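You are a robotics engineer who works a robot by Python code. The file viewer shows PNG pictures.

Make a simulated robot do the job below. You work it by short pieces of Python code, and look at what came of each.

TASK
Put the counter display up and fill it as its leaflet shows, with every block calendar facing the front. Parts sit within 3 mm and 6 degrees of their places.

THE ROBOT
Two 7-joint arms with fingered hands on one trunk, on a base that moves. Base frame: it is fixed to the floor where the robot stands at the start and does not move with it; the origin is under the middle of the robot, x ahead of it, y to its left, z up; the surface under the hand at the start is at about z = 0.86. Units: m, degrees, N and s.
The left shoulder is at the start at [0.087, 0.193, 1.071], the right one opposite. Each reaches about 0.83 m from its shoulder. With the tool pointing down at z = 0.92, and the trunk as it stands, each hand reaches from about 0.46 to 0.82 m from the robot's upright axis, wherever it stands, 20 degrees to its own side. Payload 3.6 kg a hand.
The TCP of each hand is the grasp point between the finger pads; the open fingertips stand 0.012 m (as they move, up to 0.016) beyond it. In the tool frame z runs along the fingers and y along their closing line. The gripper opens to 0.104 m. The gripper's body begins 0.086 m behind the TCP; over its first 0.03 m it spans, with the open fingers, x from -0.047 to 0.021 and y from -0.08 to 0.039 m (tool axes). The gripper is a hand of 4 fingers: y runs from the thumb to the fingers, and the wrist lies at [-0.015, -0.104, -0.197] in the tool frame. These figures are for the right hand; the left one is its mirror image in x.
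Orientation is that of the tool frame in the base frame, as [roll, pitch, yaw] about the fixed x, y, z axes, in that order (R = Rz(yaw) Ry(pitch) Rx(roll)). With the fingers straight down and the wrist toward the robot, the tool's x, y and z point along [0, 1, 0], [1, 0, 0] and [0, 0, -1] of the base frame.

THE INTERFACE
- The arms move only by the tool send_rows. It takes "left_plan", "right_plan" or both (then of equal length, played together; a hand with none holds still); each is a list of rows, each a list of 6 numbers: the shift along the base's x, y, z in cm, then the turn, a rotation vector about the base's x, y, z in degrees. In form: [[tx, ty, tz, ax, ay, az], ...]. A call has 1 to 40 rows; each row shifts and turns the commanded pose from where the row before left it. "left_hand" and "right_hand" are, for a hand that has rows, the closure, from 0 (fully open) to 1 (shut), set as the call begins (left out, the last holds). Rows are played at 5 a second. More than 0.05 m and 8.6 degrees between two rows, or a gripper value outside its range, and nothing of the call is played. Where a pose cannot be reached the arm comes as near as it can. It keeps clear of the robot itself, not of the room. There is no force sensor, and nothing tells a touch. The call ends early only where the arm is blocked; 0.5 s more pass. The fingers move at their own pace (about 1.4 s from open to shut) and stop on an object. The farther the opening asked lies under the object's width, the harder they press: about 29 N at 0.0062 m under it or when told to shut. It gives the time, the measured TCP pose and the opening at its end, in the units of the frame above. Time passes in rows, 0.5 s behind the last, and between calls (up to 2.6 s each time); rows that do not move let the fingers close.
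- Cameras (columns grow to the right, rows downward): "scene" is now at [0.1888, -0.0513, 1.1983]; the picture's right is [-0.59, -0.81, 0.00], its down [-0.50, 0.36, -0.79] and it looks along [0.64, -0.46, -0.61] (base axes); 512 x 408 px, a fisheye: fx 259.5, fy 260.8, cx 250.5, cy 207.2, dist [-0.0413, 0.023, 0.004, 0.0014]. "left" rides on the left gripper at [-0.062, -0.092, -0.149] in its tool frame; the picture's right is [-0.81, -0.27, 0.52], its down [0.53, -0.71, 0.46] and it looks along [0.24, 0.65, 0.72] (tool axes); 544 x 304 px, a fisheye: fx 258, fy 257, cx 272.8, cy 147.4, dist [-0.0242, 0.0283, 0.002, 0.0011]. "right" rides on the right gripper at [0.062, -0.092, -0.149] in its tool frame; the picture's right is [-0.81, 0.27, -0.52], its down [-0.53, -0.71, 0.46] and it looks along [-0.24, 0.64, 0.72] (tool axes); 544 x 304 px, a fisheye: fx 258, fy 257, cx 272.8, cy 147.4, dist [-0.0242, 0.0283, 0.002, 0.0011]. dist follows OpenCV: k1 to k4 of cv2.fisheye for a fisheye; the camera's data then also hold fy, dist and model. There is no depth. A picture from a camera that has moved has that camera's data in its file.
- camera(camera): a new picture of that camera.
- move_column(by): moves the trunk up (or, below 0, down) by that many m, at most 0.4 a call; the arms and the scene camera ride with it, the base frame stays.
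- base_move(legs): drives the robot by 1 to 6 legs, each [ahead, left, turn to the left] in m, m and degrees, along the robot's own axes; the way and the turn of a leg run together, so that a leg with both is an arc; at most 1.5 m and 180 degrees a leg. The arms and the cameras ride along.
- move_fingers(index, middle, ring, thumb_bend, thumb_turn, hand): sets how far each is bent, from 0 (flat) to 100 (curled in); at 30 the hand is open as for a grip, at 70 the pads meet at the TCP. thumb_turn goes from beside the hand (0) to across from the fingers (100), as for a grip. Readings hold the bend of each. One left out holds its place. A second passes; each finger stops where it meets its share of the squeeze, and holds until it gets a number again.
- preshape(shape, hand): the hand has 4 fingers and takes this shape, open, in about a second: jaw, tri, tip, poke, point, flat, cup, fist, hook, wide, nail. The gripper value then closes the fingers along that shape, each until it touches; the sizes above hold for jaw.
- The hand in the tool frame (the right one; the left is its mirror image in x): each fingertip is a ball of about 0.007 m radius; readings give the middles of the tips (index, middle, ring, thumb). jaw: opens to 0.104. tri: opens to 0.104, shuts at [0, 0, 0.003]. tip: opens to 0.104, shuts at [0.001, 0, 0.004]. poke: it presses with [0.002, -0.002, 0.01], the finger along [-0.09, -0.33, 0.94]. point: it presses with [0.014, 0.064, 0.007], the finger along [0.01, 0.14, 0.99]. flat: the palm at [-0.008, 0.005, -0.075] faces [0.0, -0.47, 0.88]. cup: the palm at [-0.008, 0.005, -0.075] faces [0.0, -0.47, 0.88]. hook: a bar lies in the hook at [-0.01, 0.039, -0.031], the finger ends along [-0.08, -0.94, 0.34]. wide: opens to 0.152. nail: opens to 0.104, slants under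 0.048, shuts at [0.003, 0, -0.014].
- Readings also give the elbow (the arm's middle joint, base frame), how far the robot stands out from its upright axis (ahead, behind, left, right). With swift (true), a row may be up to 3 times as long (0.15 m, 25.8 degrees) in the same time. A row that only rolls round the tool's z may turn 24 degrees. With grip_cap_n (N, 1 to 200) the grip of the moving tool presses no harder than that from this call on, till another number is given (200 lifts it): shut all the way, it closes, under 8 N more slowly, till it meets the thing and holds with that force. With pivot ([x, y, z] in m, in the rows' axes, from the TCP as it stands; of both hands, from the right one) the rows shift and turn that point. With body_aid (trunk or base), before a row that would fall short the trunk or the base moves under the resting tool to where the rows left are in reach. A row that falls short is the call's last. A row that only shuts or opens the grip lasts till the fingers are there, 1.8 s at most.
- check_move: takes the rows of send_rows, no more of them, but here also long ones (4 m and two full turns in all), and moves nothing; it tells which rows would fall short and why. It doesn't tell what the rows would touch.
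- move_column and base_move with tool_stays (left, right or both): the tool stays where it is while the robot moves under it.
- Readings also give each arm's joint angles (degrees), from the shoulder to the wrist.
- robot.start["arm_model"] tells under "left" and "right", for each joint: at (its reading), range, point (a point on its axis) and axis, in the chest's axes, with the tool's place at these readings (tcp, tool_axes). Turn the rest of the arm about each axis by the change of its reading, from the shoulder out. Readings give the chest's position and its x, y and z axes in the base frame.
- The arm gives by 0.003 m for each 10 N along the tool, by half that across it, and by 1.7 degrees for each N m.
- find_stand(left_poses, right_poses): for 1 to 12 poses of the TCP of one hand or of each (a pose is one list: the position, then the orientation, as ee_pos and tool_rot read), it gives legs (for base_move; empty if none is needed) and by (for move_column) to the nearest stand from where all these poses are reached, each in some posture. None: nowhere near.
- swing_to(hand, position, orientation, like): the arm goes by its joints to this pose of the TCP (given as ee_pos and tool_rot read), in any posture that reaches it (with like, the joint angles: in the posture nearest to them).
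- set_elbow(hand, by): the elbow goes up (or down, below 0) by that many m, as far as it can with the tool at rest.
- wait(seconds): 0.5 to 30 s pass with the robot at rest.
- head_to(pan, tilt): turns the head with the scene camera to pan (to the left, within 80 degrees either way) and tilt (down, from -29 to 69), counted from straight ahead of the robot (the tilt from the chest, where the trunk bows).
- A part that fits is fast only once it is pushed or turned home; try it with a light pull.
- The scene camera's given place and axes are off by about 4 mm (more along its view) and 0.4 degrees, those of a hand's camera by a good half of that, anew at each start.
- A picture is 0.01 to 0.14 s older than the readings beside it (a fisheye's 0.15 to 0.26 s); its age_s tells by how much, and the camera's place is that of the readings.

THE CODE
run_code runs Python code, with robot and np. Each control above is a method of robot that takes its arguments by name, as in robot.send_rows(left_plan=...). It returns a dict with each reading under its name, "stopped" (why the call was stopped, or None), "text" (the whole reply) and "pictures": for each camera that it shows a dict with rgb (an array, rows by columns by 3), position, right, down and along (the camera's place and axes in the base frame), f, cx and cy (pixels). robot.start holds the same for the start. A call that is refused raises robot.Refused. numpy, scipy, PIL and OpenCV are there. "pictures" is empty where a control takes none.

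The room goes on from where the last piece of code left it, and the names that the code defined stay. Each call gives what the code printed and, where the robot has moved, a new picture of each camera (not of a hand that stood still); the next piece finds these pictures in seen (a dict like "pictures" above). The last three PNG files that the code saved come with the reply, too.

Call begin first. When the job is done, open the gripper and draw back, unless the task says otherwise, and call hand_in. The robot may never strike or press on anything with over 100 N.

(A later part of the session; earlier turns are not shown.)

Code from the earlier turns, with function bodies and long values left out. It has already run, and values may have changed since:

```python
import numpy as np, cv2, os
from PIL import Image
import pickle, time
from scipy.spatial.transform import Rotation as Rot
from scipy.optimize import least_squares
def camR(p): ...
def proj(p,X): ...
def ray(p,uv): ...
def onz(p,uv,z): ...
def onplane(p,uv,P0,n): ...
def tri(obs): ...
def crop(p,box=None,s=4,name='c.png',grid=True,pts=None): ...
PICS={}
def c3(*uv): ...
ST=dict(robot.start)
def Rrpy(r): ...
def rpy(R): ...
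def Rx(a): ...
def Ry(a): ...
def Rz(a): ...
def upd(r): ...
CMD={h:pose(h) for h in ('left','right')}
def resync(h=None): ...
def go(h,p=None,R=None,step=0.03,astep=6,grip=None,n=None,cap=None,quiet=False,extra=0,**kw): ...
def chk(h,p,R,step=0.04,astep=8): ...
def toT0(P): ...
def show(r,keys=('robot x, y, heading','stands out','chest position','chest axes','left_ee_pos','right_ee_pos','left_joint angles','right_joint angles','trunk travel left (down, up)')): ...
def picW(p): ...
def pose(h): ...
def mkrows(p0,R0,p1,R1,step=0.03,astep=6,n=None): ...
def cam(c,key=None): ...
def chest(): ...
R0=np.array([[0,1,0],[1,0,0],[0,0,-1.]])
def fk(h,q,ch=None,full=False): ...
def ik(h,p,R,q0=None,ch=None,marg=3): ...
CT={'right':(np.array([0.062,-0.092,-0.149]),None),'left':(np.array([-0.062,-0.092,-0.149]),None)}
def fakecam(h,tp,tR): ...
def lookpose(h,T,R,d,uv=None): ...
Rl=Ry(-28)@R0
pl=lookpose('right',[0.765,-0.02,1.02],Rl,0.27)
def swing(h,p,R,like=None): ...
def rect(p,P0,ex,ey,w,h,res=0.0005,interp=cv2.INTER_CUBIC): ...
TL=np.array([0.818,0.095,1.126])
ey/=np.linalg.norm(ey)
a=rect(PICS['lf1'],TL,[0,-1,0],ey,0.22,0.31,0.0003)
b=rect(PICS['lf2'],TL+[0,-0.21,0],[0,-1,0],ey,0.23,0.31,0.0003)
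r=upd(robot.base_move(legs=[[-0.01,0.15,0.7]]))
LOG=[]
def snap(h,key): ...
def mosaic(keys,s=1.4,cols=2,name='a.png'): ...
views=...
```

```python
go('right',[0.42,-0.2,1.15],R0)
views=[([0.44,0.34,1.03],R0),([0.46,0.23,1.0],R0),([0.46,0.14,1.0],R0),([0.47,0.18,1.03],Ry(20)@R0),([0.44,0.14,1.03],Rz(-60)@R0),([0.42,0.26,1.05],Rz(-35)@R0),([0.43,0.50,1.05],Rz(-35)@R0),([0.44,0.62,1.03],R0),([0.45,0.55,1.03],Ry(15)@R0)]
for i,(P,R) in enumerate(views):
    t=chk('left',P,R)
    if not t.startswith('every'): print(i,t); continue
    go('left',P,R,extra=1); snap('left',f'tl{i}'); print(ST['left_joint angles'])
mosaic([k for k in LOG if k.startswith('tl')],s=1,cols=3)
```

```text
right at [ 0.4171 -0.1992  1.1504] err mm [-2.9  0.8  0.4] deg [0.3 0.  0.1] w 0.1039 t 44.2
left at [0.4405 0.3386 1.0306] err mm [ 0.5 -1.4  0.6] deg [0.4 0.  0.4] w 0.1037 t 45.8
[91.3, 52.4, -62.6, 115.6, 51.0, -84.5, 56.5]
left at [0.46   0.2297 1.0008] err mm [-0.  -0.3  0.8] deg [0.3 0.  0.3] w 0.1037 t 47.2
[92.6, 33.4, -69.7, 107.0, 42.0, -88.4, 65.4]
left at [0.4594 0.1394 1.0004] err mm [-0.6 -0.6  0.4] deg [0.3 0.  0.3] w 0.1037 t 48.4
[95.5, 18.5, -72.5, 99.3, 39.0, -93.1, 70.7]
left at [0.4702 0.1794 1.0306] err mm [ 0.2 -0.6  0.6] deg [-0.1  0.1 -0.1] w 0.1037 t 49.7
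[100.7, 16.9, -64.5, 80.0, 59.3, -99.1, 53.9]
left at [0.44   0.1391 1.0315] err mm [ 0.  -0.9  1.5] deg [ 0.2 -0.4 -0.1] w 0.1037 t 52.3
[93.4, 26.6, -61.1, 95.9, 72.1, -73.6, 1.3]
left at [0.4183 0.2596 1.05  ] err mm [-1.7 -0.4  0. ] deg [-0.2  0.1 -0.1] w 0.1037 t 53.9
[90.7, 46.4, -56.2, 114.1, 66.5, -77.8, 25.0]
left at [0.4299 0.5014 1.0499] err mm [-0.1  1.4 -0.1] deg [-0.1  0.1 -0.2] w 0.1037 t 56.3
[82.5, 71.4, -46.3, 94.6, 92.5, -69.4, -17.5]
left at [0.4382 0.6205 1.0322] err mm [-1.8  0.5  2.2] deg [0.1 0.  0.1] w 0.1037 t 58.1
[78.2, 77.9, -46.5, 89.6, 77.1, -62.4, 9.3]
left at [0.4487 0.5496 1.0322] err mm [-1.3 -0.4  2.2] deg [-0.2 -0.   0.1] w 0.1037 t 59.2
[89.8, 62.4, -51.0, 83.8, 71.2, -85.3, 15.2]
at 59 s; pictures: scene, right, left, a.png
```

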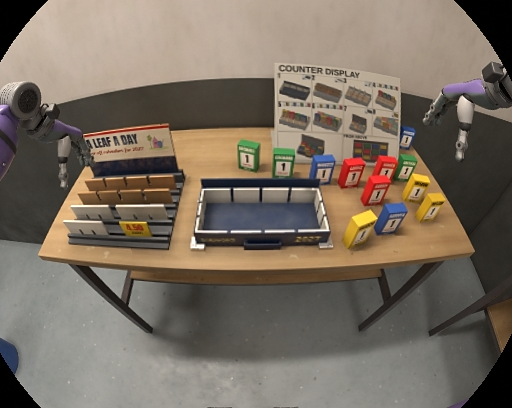

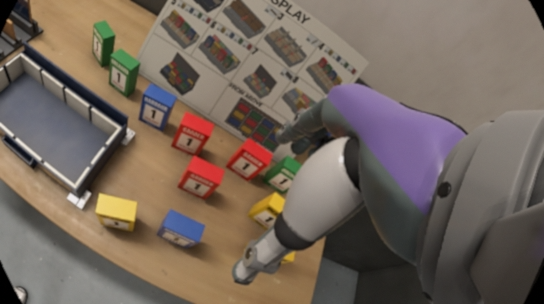

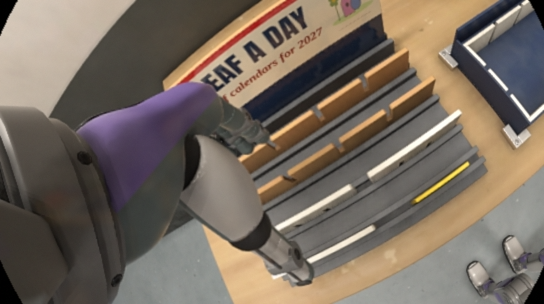

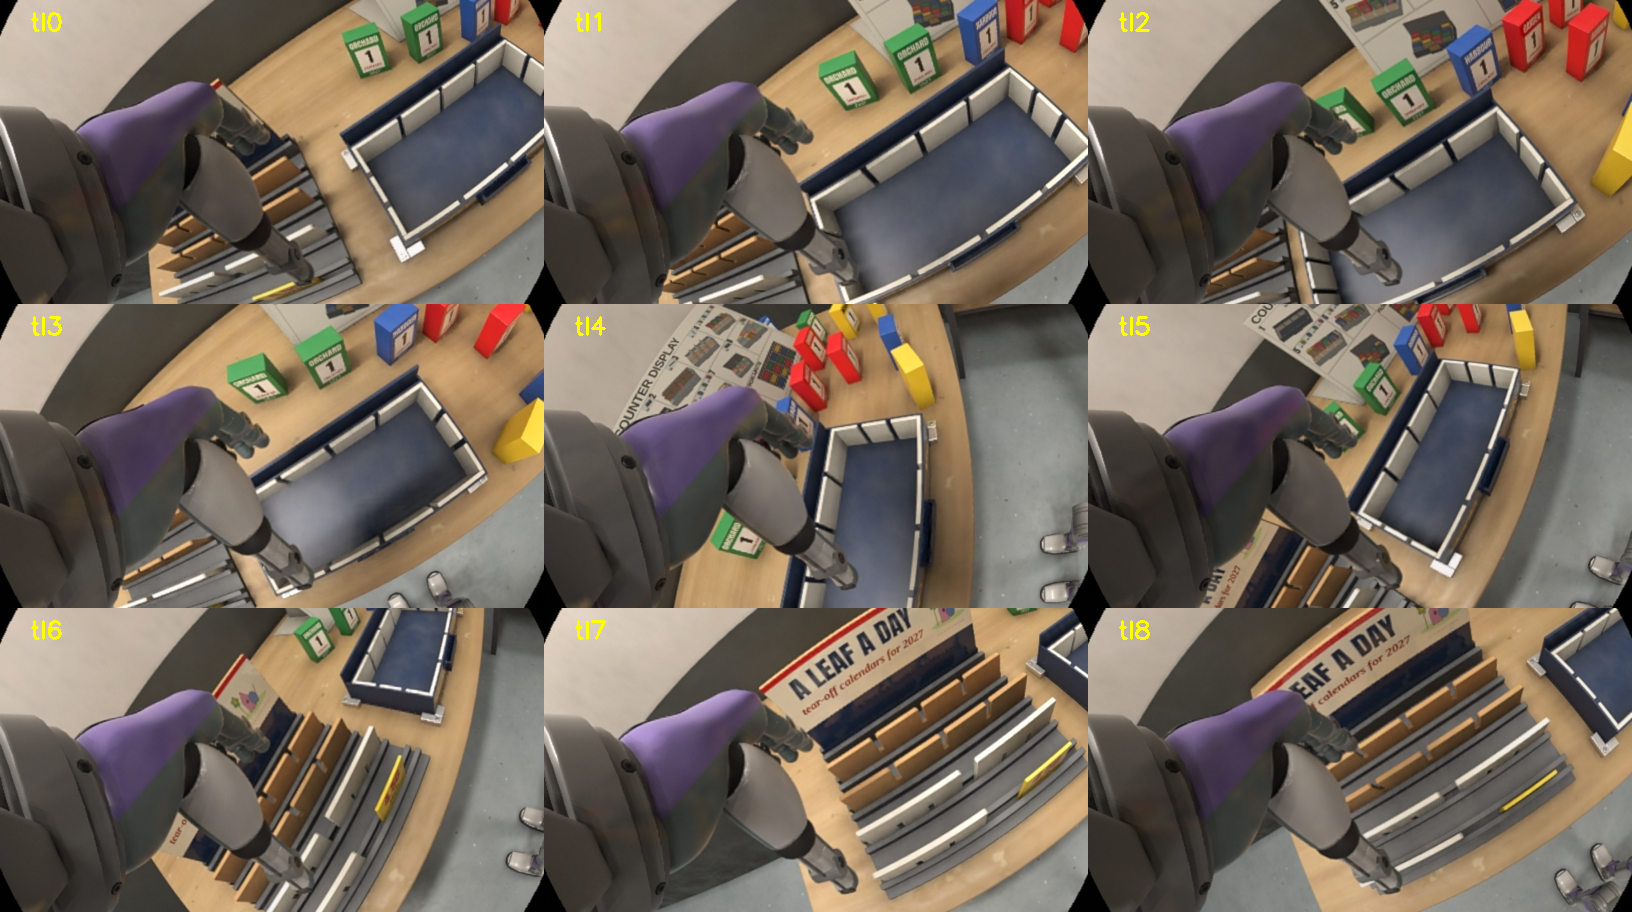

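```python
def top(p,z,X0,X1,Y0,Y1,res=0.0005,tick=0.01,lab=2,gain=1.0):
    o=rect(p,[X1,Y1,z],[0,-1,0],[-1,0,0],Y1-Y0,X1-X0,res)
    o=np.ascontiguousarray(np.clip(o*gain,0,255).astype(np.uint8))
    if tick:
        for k in range(int(np.ceil(Y0/tick)),int(Y1/tick)+1):
            u=int(round((Y1-k*tick)/res-.5)); cv2.line(o,(u,0),(u,9 if k%lab==0 else 4),(255,255,0),1)
            if k%lab==0: cv2.putText(o,str(int(round(k*tick*1000))),(u-12,21),0,0.38,(255,255,0),1)
        for k in range(int(np.ceil(X0/tick)),int(X1/tick)+1):
            v=int(round((X1-k*tick)/res-.5)); cv2.line(o,(0,v),(9 if k%lab==0 else 4,v),(255,255,0),1)
            if k%lab==0: cv2.putText(o,str(int(round(k*tick*1000))),(11,v+4),0,0.38,(255,255,0),1)
    return o
def tile(ims,cols=2,name='a.png'):
    H=max(i.shape[0] for i in ims); Wd=max(i.shape[1] for i in ims)
    rows=(len(ims)+cols-1)//cols; o=np.zeros((H*rows,Wd*cols,3),np.uint8)
    for i,im in enumerate(ims): o[i//cols*H:i//cols*H+im.shape[0],i%cols*Wd:i%cols*Wd+im.shape[1]]=im
    Image.fromarray(o).save(name)
tile([top(PICS[k],0.905,0.36,0.57,-0.06,0.32) for k in ('tr1','tr3','tl1','tl3','tr5','s3')])
```

```text
at 59 s; pictures: a.png
```

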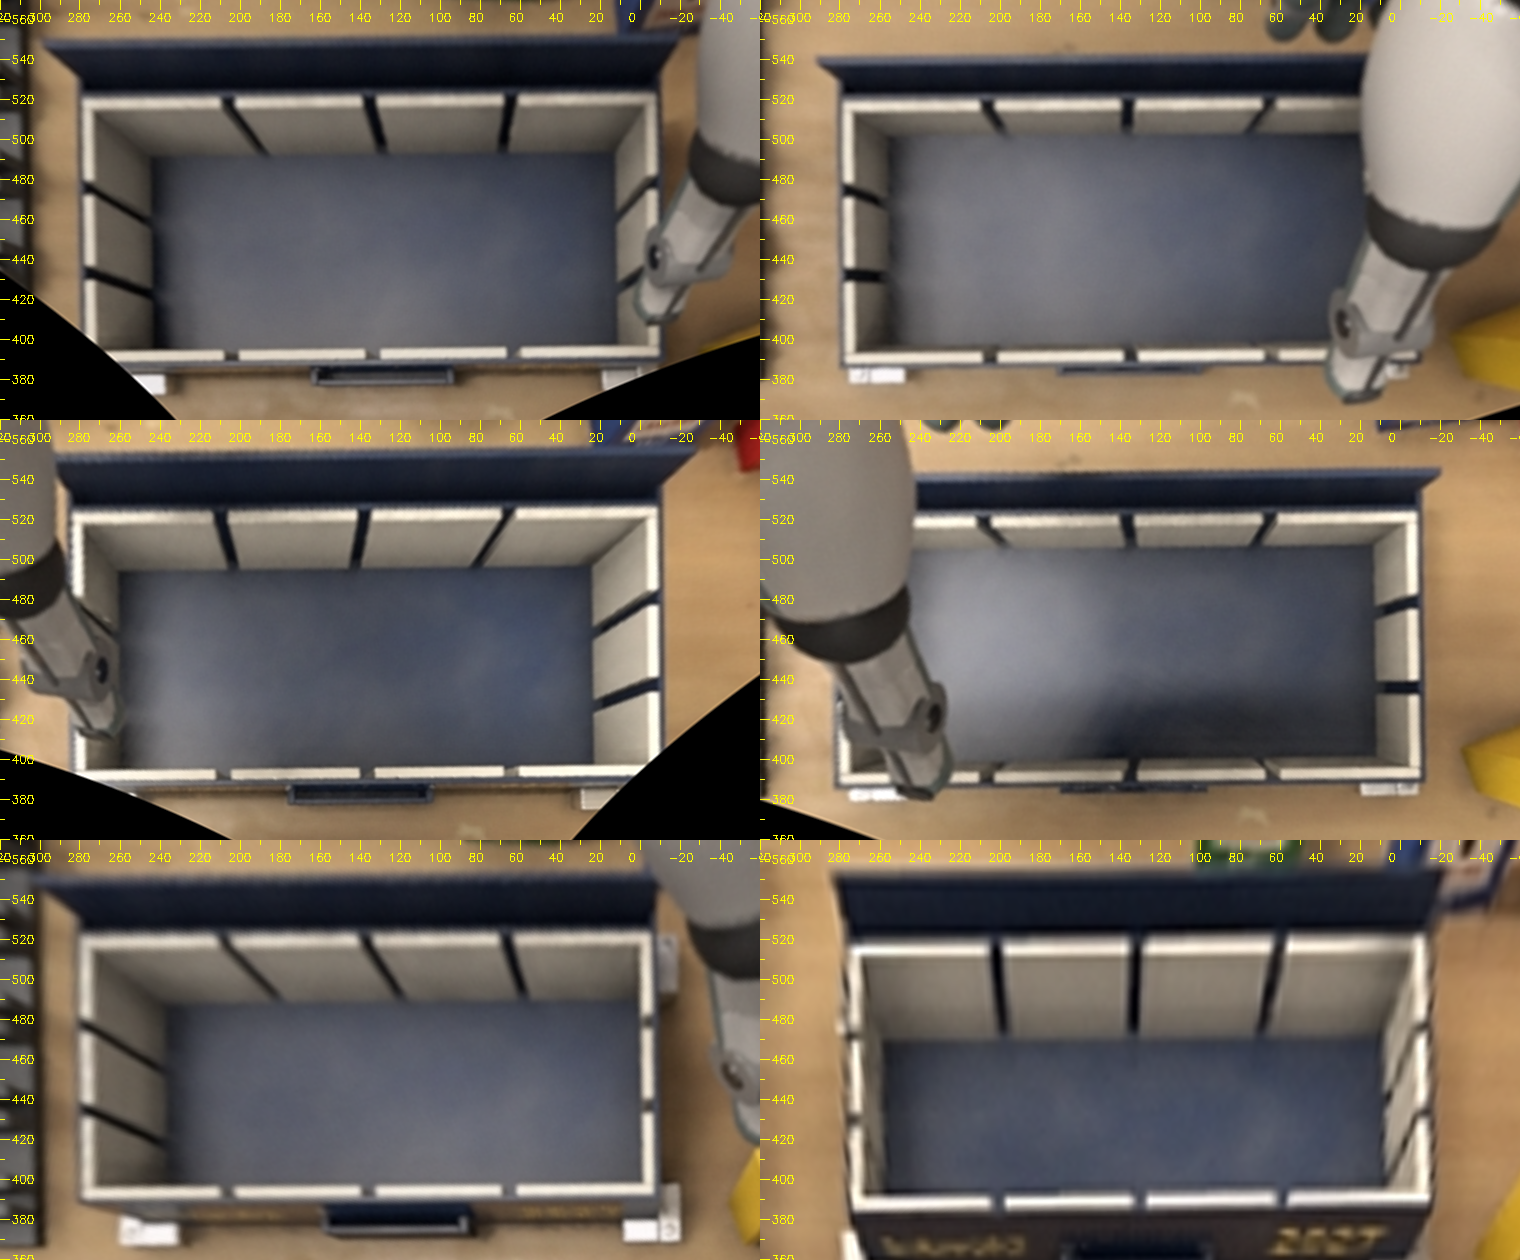

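```python
from scipy.ndimage import map_coordinates, gaussian_filter
HM=np.zeros((304,544),np.uint8)
cv2.fillPoly(HM,[np.array([(544,100),(465,105),(440,105),(380,85),(335,78),(318,95),(290,108),(268,130),(275,152),(295,165),(278,200),(268,228),(238,238),(226,270),(234,290),(285,285),(305,255),(360,215),(400,265),(420,304),(544,304)])],1)
MASK={'right':HM,'left':HM[:,::-1].copy()}
for k in ('s0','s1','s2','s3','s_-20_69','s_0_35'): PICS[k]['cam']='scene'
BIAS={c:np.zeros(6) for c in ('scene','left','right')}
def cal(p,b=None):
    b=BIAS[p['cam']] if b is None else b
    q=dict(p); C=camR(p); C2=C@Rot.from_rotvec(np.radians(b[3:6])).as_matrix()
    q.update(position=p['position']+C@(b[:3]/1000),right=C2[:,0],down=C2[:,1],along=C2[:,2]); return q
def lum(p,wts=(.33,.34,.33)):
    return (p['rgb'].astype(float)@np.array(wts))
def findedges(p,P,Tn,Nb,rng=3,minG=6,wts=(.33,.34,.33),mask=True,img=None):
    # P points, Tn tangents, Nb direction to bright side (3D) -> idx, uv, normal(2D, to bright), strength
    uv=proj(p,P); t=proj(p,P+Tn*1e-3)-uv; t/=np.linalg.norm(t,axis=1)[:,None]+1e-12
    n=np.stack([-t[:,1],t[:,0]],1); s=np.sign(np.sum((proj(p,P+Nb*1e-3)-uv)*n,1)); n*=s[:,None]
    L=lum(p,wts) if img is None else img; H,Wd=L.shape
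    ok=(uv[:,0]>5)&(uv[:,0]<Wd-6)&(uv[:,1]>5)&(uv[:,1]<H-6)&(np.hypot(uv[:,0]-p['cx'],uv[:,1]-p['cy'])<(280 if p['cam']=='scene' else 285))
    if mask and p['cam'] in MASK: ok&=MASK[p['cam']][np.clip(uv[:,1].astype(int),0,H-1),np.clip(uv[:,0].astype(int),0,Wd-1)]==0
    o=np.arange(-rng-1,rng+1.01,0.25)
    prof=0
    for dt in (-0.7,0,0.7):
        S=uv[:,None,:]+o[None,:,None]*n[:,None,:]+dt*t[:,None,:]
        prof=prof+map_coordinates(L,[S[...,1],S[...,0]],order=3,mode='nearest')/3
    g=(prof[:,4:]-prof[:,:-4]); og=o[2:-2]
    j=np.argmax(g,1); G=g[np.arange(len(j)),j]
    ok&=(j>0)&(j<len(og)-1)&(G>minG); j=np.clip(j,1,len(og)-2); i=np.arange(len(j))
    den=g[i,j-1]-2*g[i,j]+g[i,j+1]; off=og[j]+0.25*0.5*(g[i,j-1]-g[i,j+1])/np.where(np.abs(den)<1e-9,-1e-9,den)
    idx=np.where(ok)[0]
    return idx,(uv+off[:,None]*n)[idx],n[idx],G[idx]
ex,ey_,ez=np.eye(3)
def seg(out,A,B,Nb,n,face=None):
    A=np.array(A,float);B=np.array(B,float); T=(B-A)/np.linalg.norm(B-A)
    for s in (np.arange(n)+.5)/n: out.append(np.r_[A+(B-A)*s,T,Nb,(ez if face is None else face)])
def traymodel(x):
    cx,cy,yaw,zt,a,b,t,sx,sy,w,zf=x; out=[]
    ys=[-b,-sy,0,sy,b]; xs=[-a,-sx,sx,a]; m=w/2+0.003
    for s in (-1,1):
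        for i in range(4):
            seg(out,[s*(a+t),ys[i]+m,zt],[s*(a+t),ys[i+1]-m,zt],-s*ex,5)
            seg(out,[s*a,ys[i]+m,zt],[s*a,ys[i+1]-m,zt],s*ex,5)
            if s==1: seg(out,[s*a,ys[i]+m+.005,zf],[s*a,ys[i+1]-m-.005,zf],ez,4,-s*ex)
        for i in range(3):
            seg(out,[xs[i]+m,s*(b+t),zt],[xs[i+1]-m,s*(b+t),zt],-s*ey_,4)
            seg(out,[xs[i]+m,s*b,zt],[xs[i+1]-m,s*b,zt],s*ey_,4)
        for e in (-1,1):
            for y in (-sy,0,sy):
                seg(out,[s*(a+t*.3),y+e*w/2,zt],[s*(a+t*.7),y+e*w/2,zt],e*ey_,2)
            for xx in (-sx,sx):
                seg(out,[xx+e*w/2,s*(b+t*.3),zt],[xx+e*w/2,s*(b+t*.7),zt],e*ex,2)
    o=np.array(out); R=Rz(yaw)
    return o[:,:3]@R.T+[cx,cy,0],o[:,3:6]@R.T,o[:,6:9]@R.T,o[:,9:12]@R.T
def fitall(keys,model,x0,xs,fitbias=True,perpic=0,rngs=(4,2.5,1.5,1.5),bloom=True):
    x=np.array(x0,float); cams=sorted({PICS[k]['cam'] for k in keys}); nb=7*len(cams); nx=len(x)
    z=np.r_[np.zeros(nx),np.concatenate([np.r_[BIAS[c],0] for c in cams]),np.zeros(6*len(keys) if perpic else 0)]
    def getb(z,i):
        j=nx+7*cams.index(PICS[keys[i]]['cam']); b=z[j:j+6].copy() if fitbias else BIAS[PICS[keys[i]]['cam']].copy()
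        if perpic: b=b+z[nx+nb+6*i:nx+nb+6*i+6]
        return b,z[j+6]
    for rng in rngs:
        P,T,N,F=model(x+z[:nx]*xs); obs=[]
        for i,k in enumerate(keys):
            p=cal(PICS[k],getb(z,i)[0]); idx,uv,n,G=findedges(p,P,T,N,rng)
            v=p['position']-P[idx]; v/=np.linalg.norm(v,axis=1)[:,None]; g=np.sum(v*F[idx],1)>0.3
            obs.append((idx[g],uv[g],n[g]))
        def f(z,split=False):
            P=model(x+z[:nx]*xs)[0]; r=[]
            for i,k in enumerate(keys):
                b,bl=getb(z,i); idx,uv,n=obs[i]
                r.append((np.sum((proj(cal(PICS[k],b),P[idx])-uv)*n,1)-bl)/0.3)
            if split: return r
            r.append(z[:nx]*0.05)
            for j,c in enumerate(cams):
                s=1 if c=='scene' else 0.6
                r.append(z[nx+7*j:nx+7*j+7]/np.array([3*s,3*s,4*s,.4*s,.4*s,.4*s,.3])*2)
            if perpic: r.append(z[nx+nb:]/np.tile([.5,.5,.5,.1,.1,.1],len(keys))/perpic*2)
            return np.concatenate(r)
        z=least_squares(f,z,loss='soft_l1',max_nfev=8).x
    r=f(z,True)
    print(' '.join(f'{k}:{len(a)}/{np.median(np.abs(a))*0.3*1.48:.2f}' for k,a in zip(keys,r)))
    B={c:z[nx+7*j:nx+7*j+7] for j,c in enumerate(cams)}
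    return x+z[:nx]*xs,B,z[nx+nb:].reshape(-1,6)
x0=[0.456,0.135,0.4,0.907,0.061,0.138,0.005,0.0215,0.071,0.007,0.858]; xs=np.array([1,1,200,1,1,1,1,1,1,1,1])*1e-3
keys=[f'tr{i}' for i in range(6)]+[f'tl{i}' for i in range(7)]
t0=time.time(); TX,B,pp=fitall(keys,traymodel,x0,xs); print(TX,B,time.time()-t0)
```

```text
tr0:146/0.91 tr1:153/0.19 tr2:135/0.26 tr3:124/0.40 tr4:43/1.66 tr5:182/0.32 tl0:151/0.47 tl1:129/0.64 tl2:139/0.32 tl3:121/0.42 tl4:106/0.91 tl5:184/0.60 tl6:120/0.22
[0.454  0.1357 0.3701 0.9097 0.0602 0.1368 0.0044 0.0209 0.0697 0.0078 0.8657] {'left': array([-0.5145,  2.4355,  1.4917,  0.1019,  0.3597, -0.0382,  0.3316]), 'right': array([-1.5798, -1.0955, -2.954 , -0.1399,  0.2264,  0.1586,  0.3973])} 5.399638414382935
at 59 s; pictures: none, as the robot has not moved
```

```python
for c in B: BIAS[c]=B[c][:6].copy()
t0=time.time(); TX,B,pp=fitall(keys,traymodel,TX,xs,perpic=2,rngs=(3,3,2,1.5,1.5)); print(TX,B,time.time()-t0)
for k,a in zip(keys,pp):
    p=PICS[k]; tp,tR=p['tool']; cp,cR=p['cmd']; h=p['cam']
    q=cal(p,B[h][:6]+a)
    print(k,np.round(a,2),' vs cmd',np.round(cR.T@(q['position']-cp)*1000,1),np.round(Rot.from_matrix(cR.T@camR(q)@CT[h][1].T).as_rotvec(degrees=True),2),' vs read',np.round(tR.T@(q['position']-tp)*1000,1),np.round(Rot.from_matrix(tR.T@camR(q)@CT[h][1].T).as_rotvec(degrees=True),2))
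```

```text
tr0:145/0.16 tr1:153/0.13 tr2:135/0.14 tr3:124/0.12 tr4:118/0.18 tr5:182/0.16 tl0:151/0.11 tl1:158/0.09 tl2:136/0.10 tl3:121/0.10 tl4:112/0.18 tl5:184/0.13 tl6:119/0.11
[0.4536 0.1353 0.5136 0.9094 0.0603 0.1372 0.0043 0.021  0.07   0.0078 0.8653] {'left': array([ 1.7704,  1.4204,  1.1009, -0.0283,  0.0754,  0.0413,  0.3385]), 'right': array([ 0.2582, -1.6574, -2.7788, -0.2958, -0.0035, -0.0252,  0.4066])} 18.28898859024048
tr0 [ 0.29 -1.17  0.92 -0.12 -0.04  0.04]  vs cmd [  64.5  -94.9 -149.6] [ 0.39 -0.23 -0.22]  vs read [  63.6  -92.6 -150.7] [ 0.49 -0.03  0.08]
tr1 [-0.55  0.03  0.01  0.02 -0.03 -0.03]  vs cmd [  63.1  -94.5 -149.6] [ 0.41 -0.23 -0.19]  vs read [  64.2  -91.8 -149.6] [ 0.51 -0.03  0.11]
tr2 [-0.86 -0.04 -0.82 -0.02  0.02  0.  ]  vs cmd [  63.   -96.7 -149.1] [ 0.37 -0.27 -0.19]  vs read [  63.9  -92.7 -150.3] [ 0.37 -0.07  0.11]
tr3 [ 0.18  0.31  0.1   0.01  0.02 -0.13]  vs cmd [  63.   -93.8 -149.2] [ 0.32 -0.    0.17]  vs read [  63.6  -92.6 -150.6] [ 0.22 -0.07 -0.02]
tr4 [ 0.54 -0.45  0.17 -1.09  0.56  1.6 ]  vs cmd [  64.5  -91.8 -150. ] [0.61 0.06 2.04]  vs read [  64.4  -92.6 -149.2] [0.31 0.17 1.94]
tr5 [ 0.09  0.35 -1.29  0.14 -0.09 -0.04]  vs cmd [  63.7  -93.8 -151.7] [ 0.07  0.1  -0.  ]  vs read [  60.8  -94.  -150.1] [ 0.07  0.1  -0.1 ]
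tl0 [-2.8   0.3  -2.72  0.03  0.06  0.03]  vs cmd [ -61.5  -92.9 -150.5] [ 0.16  0.12 -0.18]  vs read [ -58.4  -93.8 -150.3] [ 0.16 -0.28  0.22]
tl1 [ 1.96 -0.56 -0.62  0.01  0.01  0.03]  vs cmd [ -64.2  -92.2 -146.5] [ 0.14  0.04 -0.13]  vs read [ -62.6  -92.5 -146.1] [ 0.14 -0.26  0.17]
tl2 [ 0.24 -0.16 -0.05  0.01 -0.02  0.04]  vs cmd [ -63.9  -93.5 -147.2] [ 0.17  0.06 -0.14]  vs read [ -62.   -93.2 -147.2] [ 0.17 -0.23  0.16]
tl3 [-0.12  0.2   0.09  0.02 -0.03  0.1 ]  vs cmd [ -62.5  -91.7 -147.4] [ 0.28 -0.14  0.05]  vs read [ -62.2  -91.7 -146.6] [ 0.18 -0.09 -0.08]
tl4 [ 0.36  0.21  1.12 -0.14 -0.01 -0.77]  vs cmd [ -62.9  -92.7 -147.2] [ 0.21 -0.16 -0.67]  vs read [ -61.3  -93.4 -146.3] [ 0.22 -0.66 -0.77]
tl5 [-0.66  0.46  0.69 -0.05  0.01 -0.02]  vs cmd [ -61.7  -94.8 -148.1] [ 0.19 -0.3   0.14]  vs read [ -61.   -93.5 -147.9] [ 0.19 -0.1   0.04]
tl6 [ 0.31 -0.23  0.13  0.05  0.04 -0.03]  vs cmd [ -59.7  -95.1 -147.5] [ 0.14 -0.37  0.33]  vs read [ -61.3  -94.  -147.5] [ 0.14 -0.27  0.13]
at 59 s; pictures: none, as the robot has not moved
```

```python
import datetime; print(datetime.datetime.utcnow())
def wait(s=0.7): return upd(robot.wait(seconds=s))
def snap(h,key,w=0.8):
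    if w: wait(w)
    p=cam(h,key)
    if h!='scene': p['cmd']=CMD[h]
    LOG.append(key); return p
views=[([0.45,0.55,1.03],Ry(15)@R0),([0.44,0.62,1.03],R0),([0.44,0.56,1.0],R0),([0.41,0.53,1.04],Rz(-45)@R0),([0.42,0.40,1.03],Rz(-60)@R0),([0.44,0.30,1.01],R0),([0.46,0.22,0.99],R0),([0.46,0.14,0.99],Rz(15)@R0),([0.49,0.19,1.01],Ry(25)@R0),([0.44,0.16,1.0],Rz(-80)@R0),([0.44,0.24,1.02],Rx(-20)@Rz(-35)@R0),([0.42,0.2,1.02],Ry(-15)@Rz(-20)@R0)]
for i,(P,R) in enumerate(views):
    t=chk('left',P,R)
    if not t.startswith('every'): print(i,t); continue
    go('left',P,R,quiet=True); snap('left',f'cl{i}')
go('left',[0.42,0.45,1.12],R0)
views=[([0.46,-0.04,1.02],R0),([0.46,0.04,0.99],R0),([0.46,0.12,0.99],Rz(-15)@R0),([0.49,0.08,1.01],Ry(25)@R0),([0.44,0.11,1.0],Rz(80)@R0),([0.44,0.03,1.02],Rx(20)@Rz(35)@R0),([0.42,0.07,1.02],Ry(-15)@Rz(20)@R0),([0.43,0.0,1.04],Rz(50)@R0)]
for i,(P,R) in enumerate(views):
    t=chk('right',P,R)
    if not t.startswith('every'): print(i,t); continue
    go('right',P,R,quiet=True); snap('right',f'cr{i}')
go('right',[0.42,-0.2,1.15],R0)
snap('scene','cs0')
upd(robot.head_to(pan=25,tilt=35)); snap('scene','cs1')
upd(robot.head_to(pan=-25,tilt=40)); snap('scene','cs2')
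upd(robot.head_to(pan=0,tilt=40)); snap('scene','cs3')
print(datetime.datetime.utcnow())
```

```text
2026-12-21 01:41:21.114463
left at [0.4178 0.4492 1.1214] err mm [-2.2 -0.8  1.4] deg [-0.1  0.1 -0.2] w 0.1037 t 89.2
right at [ 0.4183 -0.1998  1.1494] err mm [-1.7  0.2 -0.6] deg [ 0.3 -0.  -0.3] w 0.1039 t 111.5
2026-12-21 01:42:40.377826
at 119 s; pictures: scene, left
```

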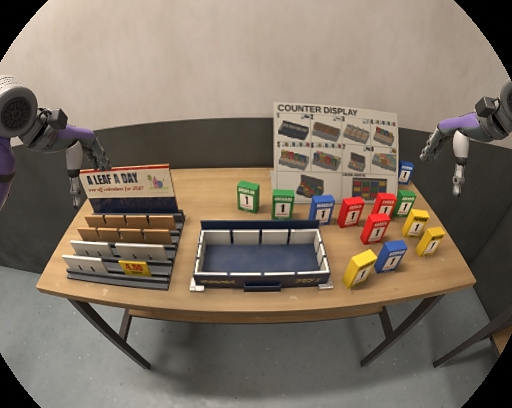

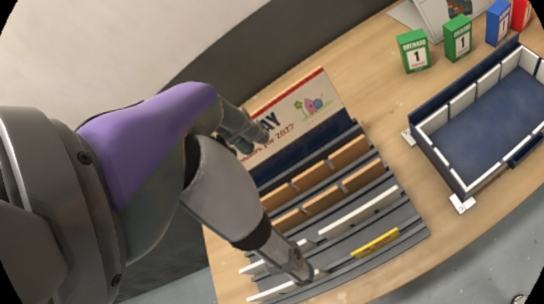

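```python
keys=[k for k in LOG if k[:2] in('cr','cs')]+[f'cl{i}' for i in range(3,12) if f'cl{i}' in PICS]
BIAS['scene']=np.array([0,0,0,0,0,0.])
TX,B,pp=fitall(keys,traymodel,TX,xs,perpic=0,rngs=(3,3,2,1.5,1.5)); print(TX,B)
for c in B: BIAS[c]=B[c][:6].copy()
TX2,B2,pp=fitall(keys,traymodel,TX,xs,perpic=1,rngs=(2,1.5)); print(TX2,B2)
for k,a in zip(keys,pp):
    p=PICS[k]; h=p['cam']
    if h=='scene': print(k,np.round(a,2)); continue
    tp,tR=p['tool']; cp,cR=p['cmd']
    q=cal(p,B[h][:6])
    print(k,np.round(a,2),' vs cmd',np.round(cR.T@(q['position']-cp)*1000,1),np.round(Rot.from_matrix(cR.T@camR(q)@CT[h][1].T).as_rotvec(degrees=True),2),' vs read',np.round(tR.T@(q['position']-tp)*1000,1),np.round(Rot.from_matrix(tR.T@camR(q)@CT[h][1].T).as_rotvec(degrees=True),2))
```

```text
cr0:147/0.27 cr1:139/1.26 cr2:146/0.35 cr3:123/0.24 cr4:78/0.34 cr5:139/0.26 cr6:144/0.48 cr7:181/0.21 cs0:184/0.28 cs1:184/0.21 cs2:184/0.20 cs3:184/0.30 cl3:102/0.28 cl4:181/0.20 cl5:166/0.16 cl6:153/0.46 cl7:151/0.83 cl8:61/0.24 cl9:84/0.27 cl10:139/1.31 cl11:150/0.20
[0.4531 0.136  0.6784 0.9073 0.0607 0.1376 0.004  0.0211 0.07   0.0082 0.8632] {'left': array([ 3.6113,  3.4626,  1.7444,  0.0662,  0.0014, -0.0601,  0.4606]), 'right': array([-2.5307,  0.5242, -1.9582, -0.0121,  0.1112, -0.1787,  0.538 ]), 'scene': array([-1.7807,  0.4326,  6.0553,  0.1215, -0.3242,  0.0741,  0.3362])}
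cr0:147/0.15 cr1:141/0.14 cr2:145/0.13 cr3:123/0.12 cr4:79/0.12 cr5:142/0.15 cr6:143/0.12 cr7:181/0.13 cs0:184/0.27 cs1:184/0.17 cs2:184/0.19 cs3:184/0.26 cl3:103/0.13 cl4:181/0.18 cl5:166/0.11 cl6:153/0.11 cl7:151/0.15 cl8:125/0.12 cl9:84/0.22 cl10:143/0.14 cl11:149/0.11
[0.4528 0.136  0.65   0.9072 0.0606 0.1375 0.0041 0.021  0.07   0.0081 0.863 ] {'left': array([ 3.3187,  3.1412,  2.0168, -0.0021,  0.0694, -0.0544,  0.4485]), 'right': array([-1.8279,  0.046 , -1.5153, -0.1715, -0.0758, -0.1132,  0.5208]), 'scene': array([-1.9308,  0.1656,  5.7739,  0.0678, -0.3087,  0.0629,  0.3212])}
cr0 [-0.36 -0.01  0.43 -0.03 -0.02 -0.08]  vs cmd [  63.   -96.9 -148.4] [-0.06  0.14 -0.28]  vs read [  63.8  -94.8 -147.9] [-0.06 -0.06 -0.08]
cr1 [ 0.34  0.55 -0.43 -0.14 -0.04 -0.06]  vs cmd [  65.5  -95.1 -147.7] [-0.06  0.02 -0.33]  vs read [  65.2  -94.3 -147.9] [-0.06 -0.18 -0.13]
cr2 [-0.01 -0.13 -0.01  0.   -0.    0.  ]  vs cmd [  63.5  -96.8 -148.4] [ 0.19  0.03 -0.15]  vs read [  63.2  -94.7 -148.4] [ 0.09 -0.07 -0.15]
cr3 [ 0.23 -0.05 -0.28  0.03  0.01 -0.04]  vs cmd [  64.7  -96.6 -145.8] [ 0.06 -0.08 -0.33]  vs read [  64.6  -93.5 -147.3] [ 0.06 -0.04 -0.02]
cr4 [-0.13 -0.12  0.18 -0.03  0.    0.13]  vs cmd [  65.   -95.  -146.3] [-0.18 -0.22 -0.34]  vs read [  62.1  -93.5 -147.9] [ 0.12 -0.12 -0.24]
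cr5 [-0.39 -0.4   0.63  0.02 -0.03  0.05]  vs cmd [  63.6  -96.  -146.9] [-0.1  -0.2  -0.19]  vs read [  63.6  -94.9 -148.8] [ 0.08 -0.15 -0.08]
cr6 [ 0.48 -0.01 -0.18 -0.01  0.04  0.04]  vs cmd [  63.5  -96.1 -145.6] [ 0.01 -0.04 -0.19]  vs read [  64.2  -95.4 -146.4] [-0.12 -0.22 -0.2 ]
cr7 [ 0.19  0.02 -0.03  0.05  0.02 -0.02]  vs cmd [  65.   -94.9 -146.6] [-0.07 -0.23 -0.16]  vs read [  63.5  -93.7 -147.3] [ 0.03 -0.13 -0.06]
cs0 [ 0.01  0.01 -0.14 -0.02  0.01 -0.01]
cs1 [-0.07 -0.02  0.04  0.01 -0.05  0.01]
cs2 [-0.02 -0.1   0.02 -0.01  0.02  0.02]
cs3 [-0.01 -0.02 -0.04  0.02 -0.   -0.01]
cl3 [ 0.07 -0.1  -0.03  0.05  0.05  0.01]  vs cmd [ -63.2  -95.6 -144.8] [ 0.02  0.04 -0.3 ]  vs read [ -61.   -96.  -143.6] [ 0.02 -0.26 -0.  ]
cl4 [-0.01  0.03 -0.06  0.05  0.04 -0.  ]  vs cmd [ -65.3  -96.3 -144.4] [ 0.11  0.09 -0.15]  vs read [ -62.7  -94.9 -143.6] [ 0.21 -0.11 -0.05]
cl5 [ 0.29  0.06 -0.02 -0.    0.01  0.04]  vs cmd [ -61.   -95.4 -146.2] [ 0.17 -0.34 -0.16]  vs read [ -60.1  -94.3 -144.7] [ 0.07 -0.24 -0.06]
cl6 [ 0.05 -0.06  0.02 -0.04 -0.05 -0.05]  vs cmd [ -60.1  -96.8 -145.9] [ 0.13 -0.33 -0.04]  vs read [ -60.6  -94.4 -144.8] [ 0.03 -0.23 -0.04]
cl7 [ 0.25  0.49  0.02 -0.13  0.03  0.  ]  vs cmd [ -60.5  -95.5 -146. ] [ 0.1  -0.19 -0.16]  vs read [ -60.4  -92.9 -145.6] [-0.   -0.19 -0.06]
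cl8 [-0.25 -0.55 -0.09  0.35 -0.24 -0.05]  vs cmd [ -61.   -98.  -143.9] [ 0.13 -0.43  0.12]  vs read [ -59.8  -94.9 -143.9] [ 0.03 -0.38 -0.01]
cl9 [ 0.18 -0.24  0.69 -0.    0.05 -0.06]  vs cmd [ -63.1  -97.3 -146.7] [-0.06 -0.06 -0.15]  vs read [ -62.5  -97.  -145.8] [ 0.14 -0.26  0.05]
cl10 [-0.69  0.1   0.06  0.   -0.14  0.07]  vs cmd [ -62.   -97.6 -146. ] [ 0.08 -0.35 -0.06]  vs read [ -62.1  -96.  -144.5] [ 0.11 -0.24  0.06]
cl11 [-0.16  0.14 -0.29 -0.07 -0.    0.03]  vs cmd [ -61.8  -95.2 -145.8] [ 0.23 -0.17  0.13]  vs read [ -61.3  -95.1 -145.2] [ 0.01 -0.24 -0.12]
at 119 s; pictures: none, as the robot has not moved
```

```python
for c in B2: BIAS[c]=B2[c][:6].copy()
TX=TX2.copy()
tile([top(cal(PICS[k]),0.912,0.35,0.62,0.31,0.68) for k in ('cl0','cl1','cl2','cl3')])
crop(PICS['cl2'],(260,20,544,304),s=5,name='b.png')
```

```text
at 119 s; pictures: a.png, b.png
```

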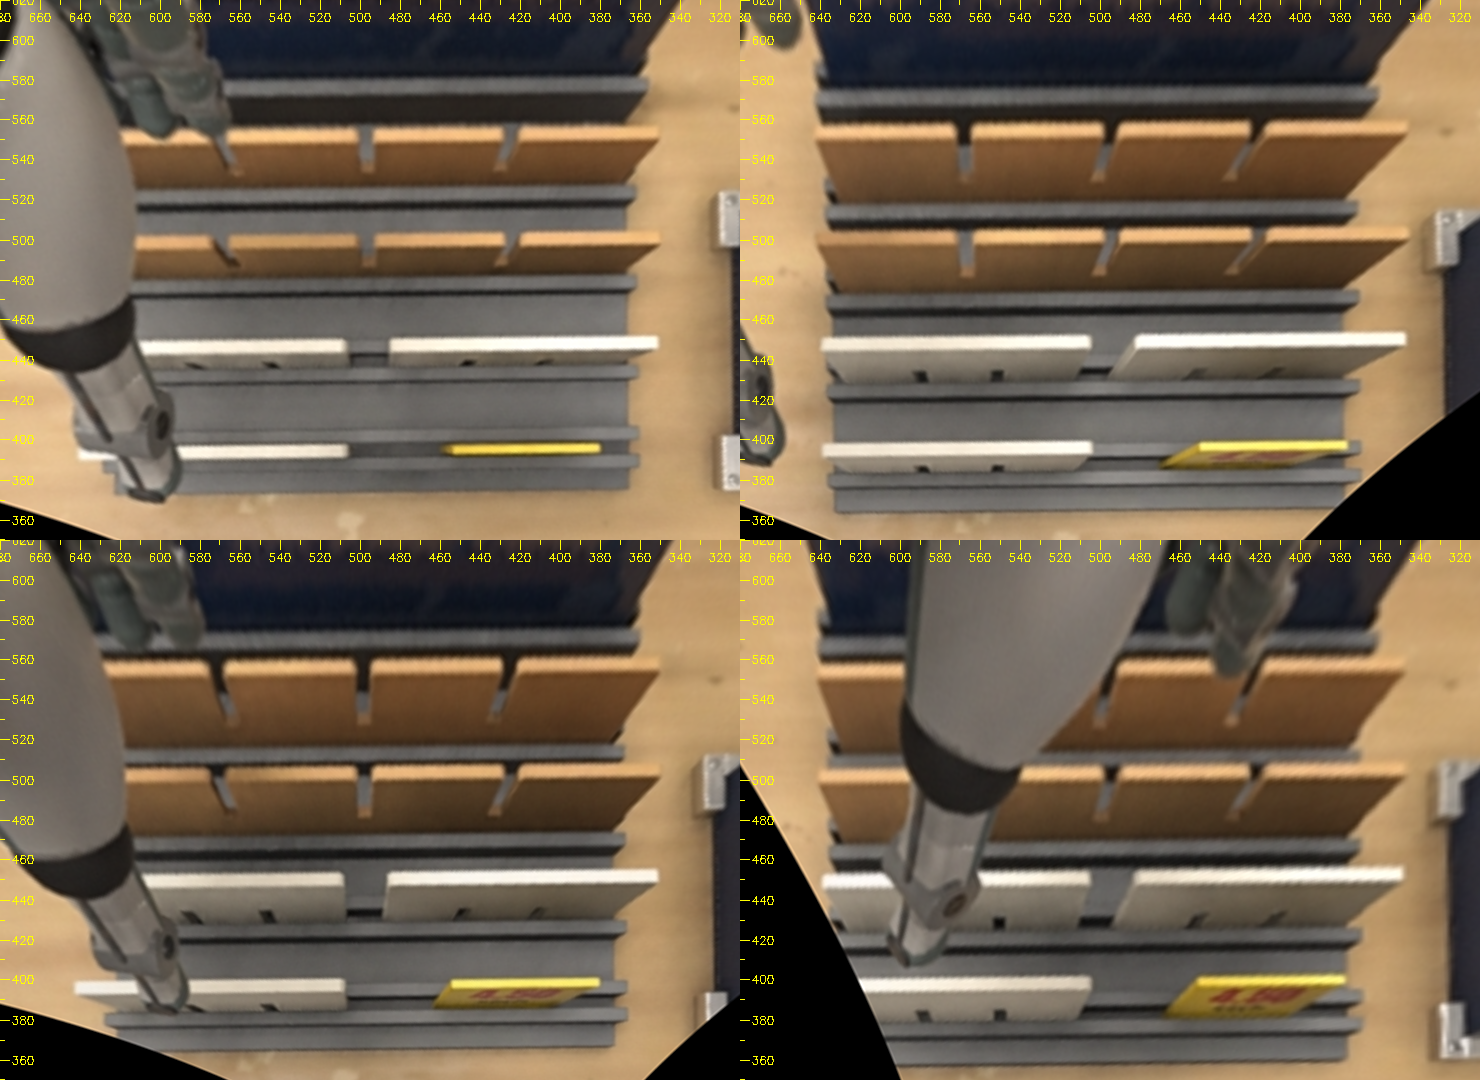

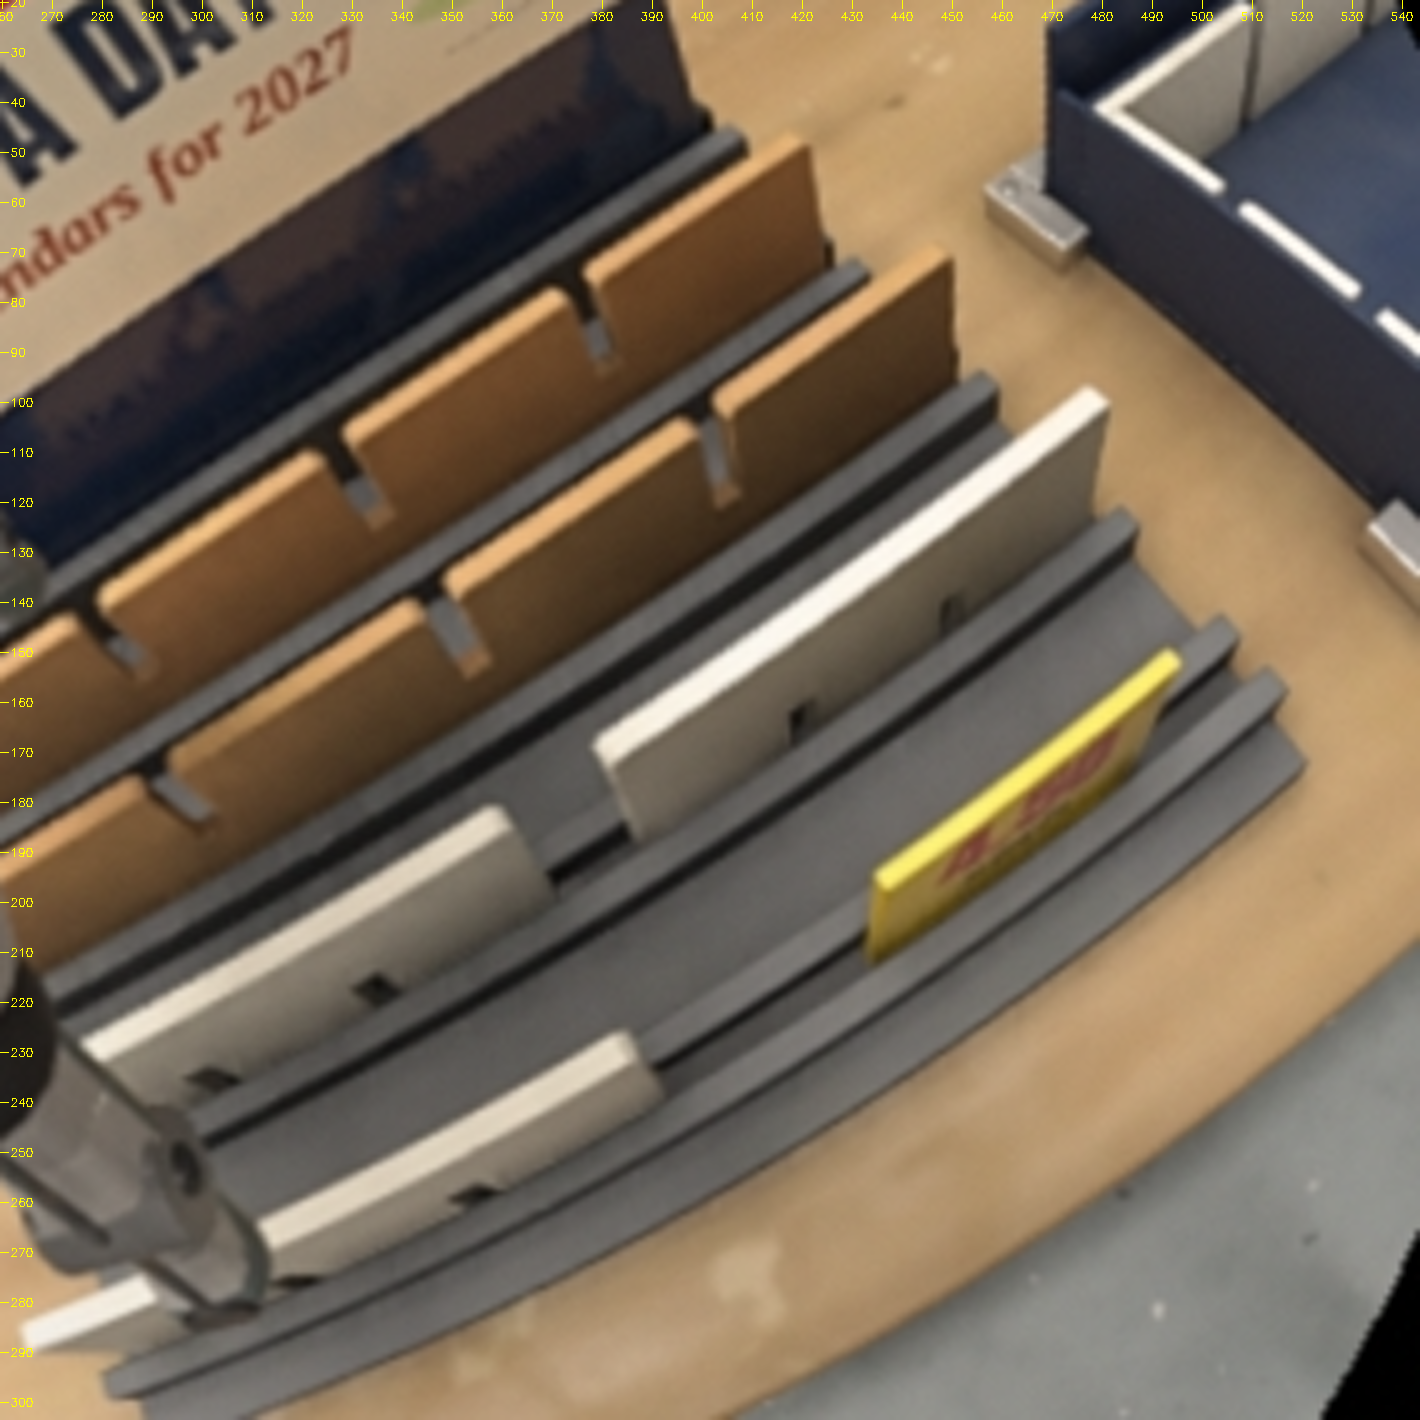

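```python
def cardtop(x,slots=False):
    cx,cy,yaw,zt,L,t=x[:6]; out=[]
    ys=[-L,-0.07,0,0.07,L] if slots else [-L,L]
    for i in range(len(ys)-1):
        for s in (-1,1):
            seg(out,[s*t/2,ys[i]+0.007,zt],[s*t/2,ys[i+1]-0.007,zt],-s*ex,6 if slots else 12)
    for s in (-1,1): seg(out,[-t*.2,s*L,zt],[t*.2,s*L,zt],-s*ey_,3)
    o=np.array(out); R=Rz(yaw)
    return o[:,:3]@R.T+[cx,cy,0],o[:,3:6]@R.T,o[:,6:9]@R.T,o[:,9:12]@R.T
def fitobj(keys,model,x0,xs,rngs=(4,3,2,1.5),prior=0.05,bl=0.4,wts=(.33,.34,.33),mask=True,minG=6,verb=True):
    x=np.array(x0,float); xs=np.array(xs,float); z=np.zeros(len(x)); ps=[cal(PICS[k]) if isinstance(k,str) else k for k in keys]
    for rng in rngs:
        P,T,N,F=model(x+z*xs); obs=[]
        for p in ps:
            idx,uv,n,G=findedges(p,P,T,N,rng,wts=wts,mask=mask,minG=minG)
            v=p['position']-P[idx]; v/=np.linalg.norm(v,axis=1)[:,None]; g=np.sum(v*F[idx],1)>0.1
            obs.append((idx[g],uv[g],n[g]))
        def f(z,split=False):
            P=model(x+z*xs)[0]
            r=[(np.sum((proj(p,P[idx])-uv)*n,1)-bl)/0.3 if len(idx) else np.zeros(0) for p,(idx,uv,n) in zip(ps,obs)]
            return r if split else np.concatenate(r+[z*prior])
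        z=least_squares(f,z,loss='soft_l1',max_nfev=15).x
    if verb: print(' '.join(f'{len(a)}/{np.median(np.abs(a))*0.3*1.48 if len(a) else 0:.2f}' for a in f(z,True)))
    return x+z*xs
rk=['cl0','cl1','cl2','cl3','cl4']
xs6=np.array([1,1,200,1,1,1])*1e-3
CARD={}
for n,x0,sl in [('L1',[0.499,0.497,0.5,0.918,0.141,0.005],True),('L2',[0.551,0.497,0.5,0.918,0.141,0.005],True),('S1',[0.447,0.422,0.5,0.918,0.064,0.005],False),('S2',[0.446,0.573,0.5,0.918,0.064,0.005],False),('S3',[0.395,0.573,0.5,0.918,0.064,0.005],False),('P',[0.396,0.419,0.5,0.92,0.035,0.004],False)]:
    CARD[n]=fitobj(rk,lambda x:cardtop(x,sl),x0,xs6); print(n,CARD[n])
```

```text
45/0.07 51/0.14 45/0.41 40/0.31 10/0.75
L1 [0.4956 0.4965 0.5609 0.9232 0.1397 0.0054]
38/0.13 54/0.11 40/0.28 24/0.38 13/0.61
L2 [0.5464 0.4975 0.5559 0.9231 0.1404 0.0055]
30/0.12 30/0.67 30/0.47 30/0.13 13/0.52
S1 [0.4459 0.4217 0.5645 0.9233 0.0638 0.0055]
21/0.08 30/0.26 21/0.43 13/0.19 0/0.00
S2 [0.4444 0.5715 0.6902 0.923  0.0641 0.0055]
17/0.21 30/0.28 20/0.63 23/0.07 0/0.00
S3 [0.3937 0.5709 0.8553 0.9232 0.0642 0.0053]
30/0.17 30/0.90 29/0.72 30/0.18 30/0.44
P [0.3955 0.4198 0.7451 0.9227 0.0348 0.0032]
at 119 s; pictures: none, as the robot has not moved
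```

```python
go('left',[0.45,0.33,1.06],R0,grip=0.75,extra=5)
print(ST['left_fingertips'],ST['left_bend'])
upd(robot.head_to(pan=20,tilt=32))
P=np.array([0.45,0.0,1.1]); R=Rx(30)@Rz(70)@R0
print(chk('right',P,R))
p=snap('scene','s4'); crop(p,(120,90,330,280),s=6,name='a.png')
```

```text
left at [0.4495 0.3294 1.0618] err mm [-0.5 -0.6  1.8] deg [ 0.   0.  -0.3] w 0.0262 t 121.0
[[-0.0063, 0.0205, 0.0041], [0.0118, 0.02, 0.0032], [0.0264, 0.0209, 0.0], [0.0, -0.0198, 0.0035]] [61.0, 60.0, 60.0, 61.0, 100.0]
every row is in reach
right fingertips at the last pose, as now bent (base frame): [[0.363, -0.292, 1.124], [0.372, -0.306, 1.121], [0.378, -0.322, 1.122], [0.27, -0.336, 1.069]]
at 123 s; pictures: scene, left, a.png
```

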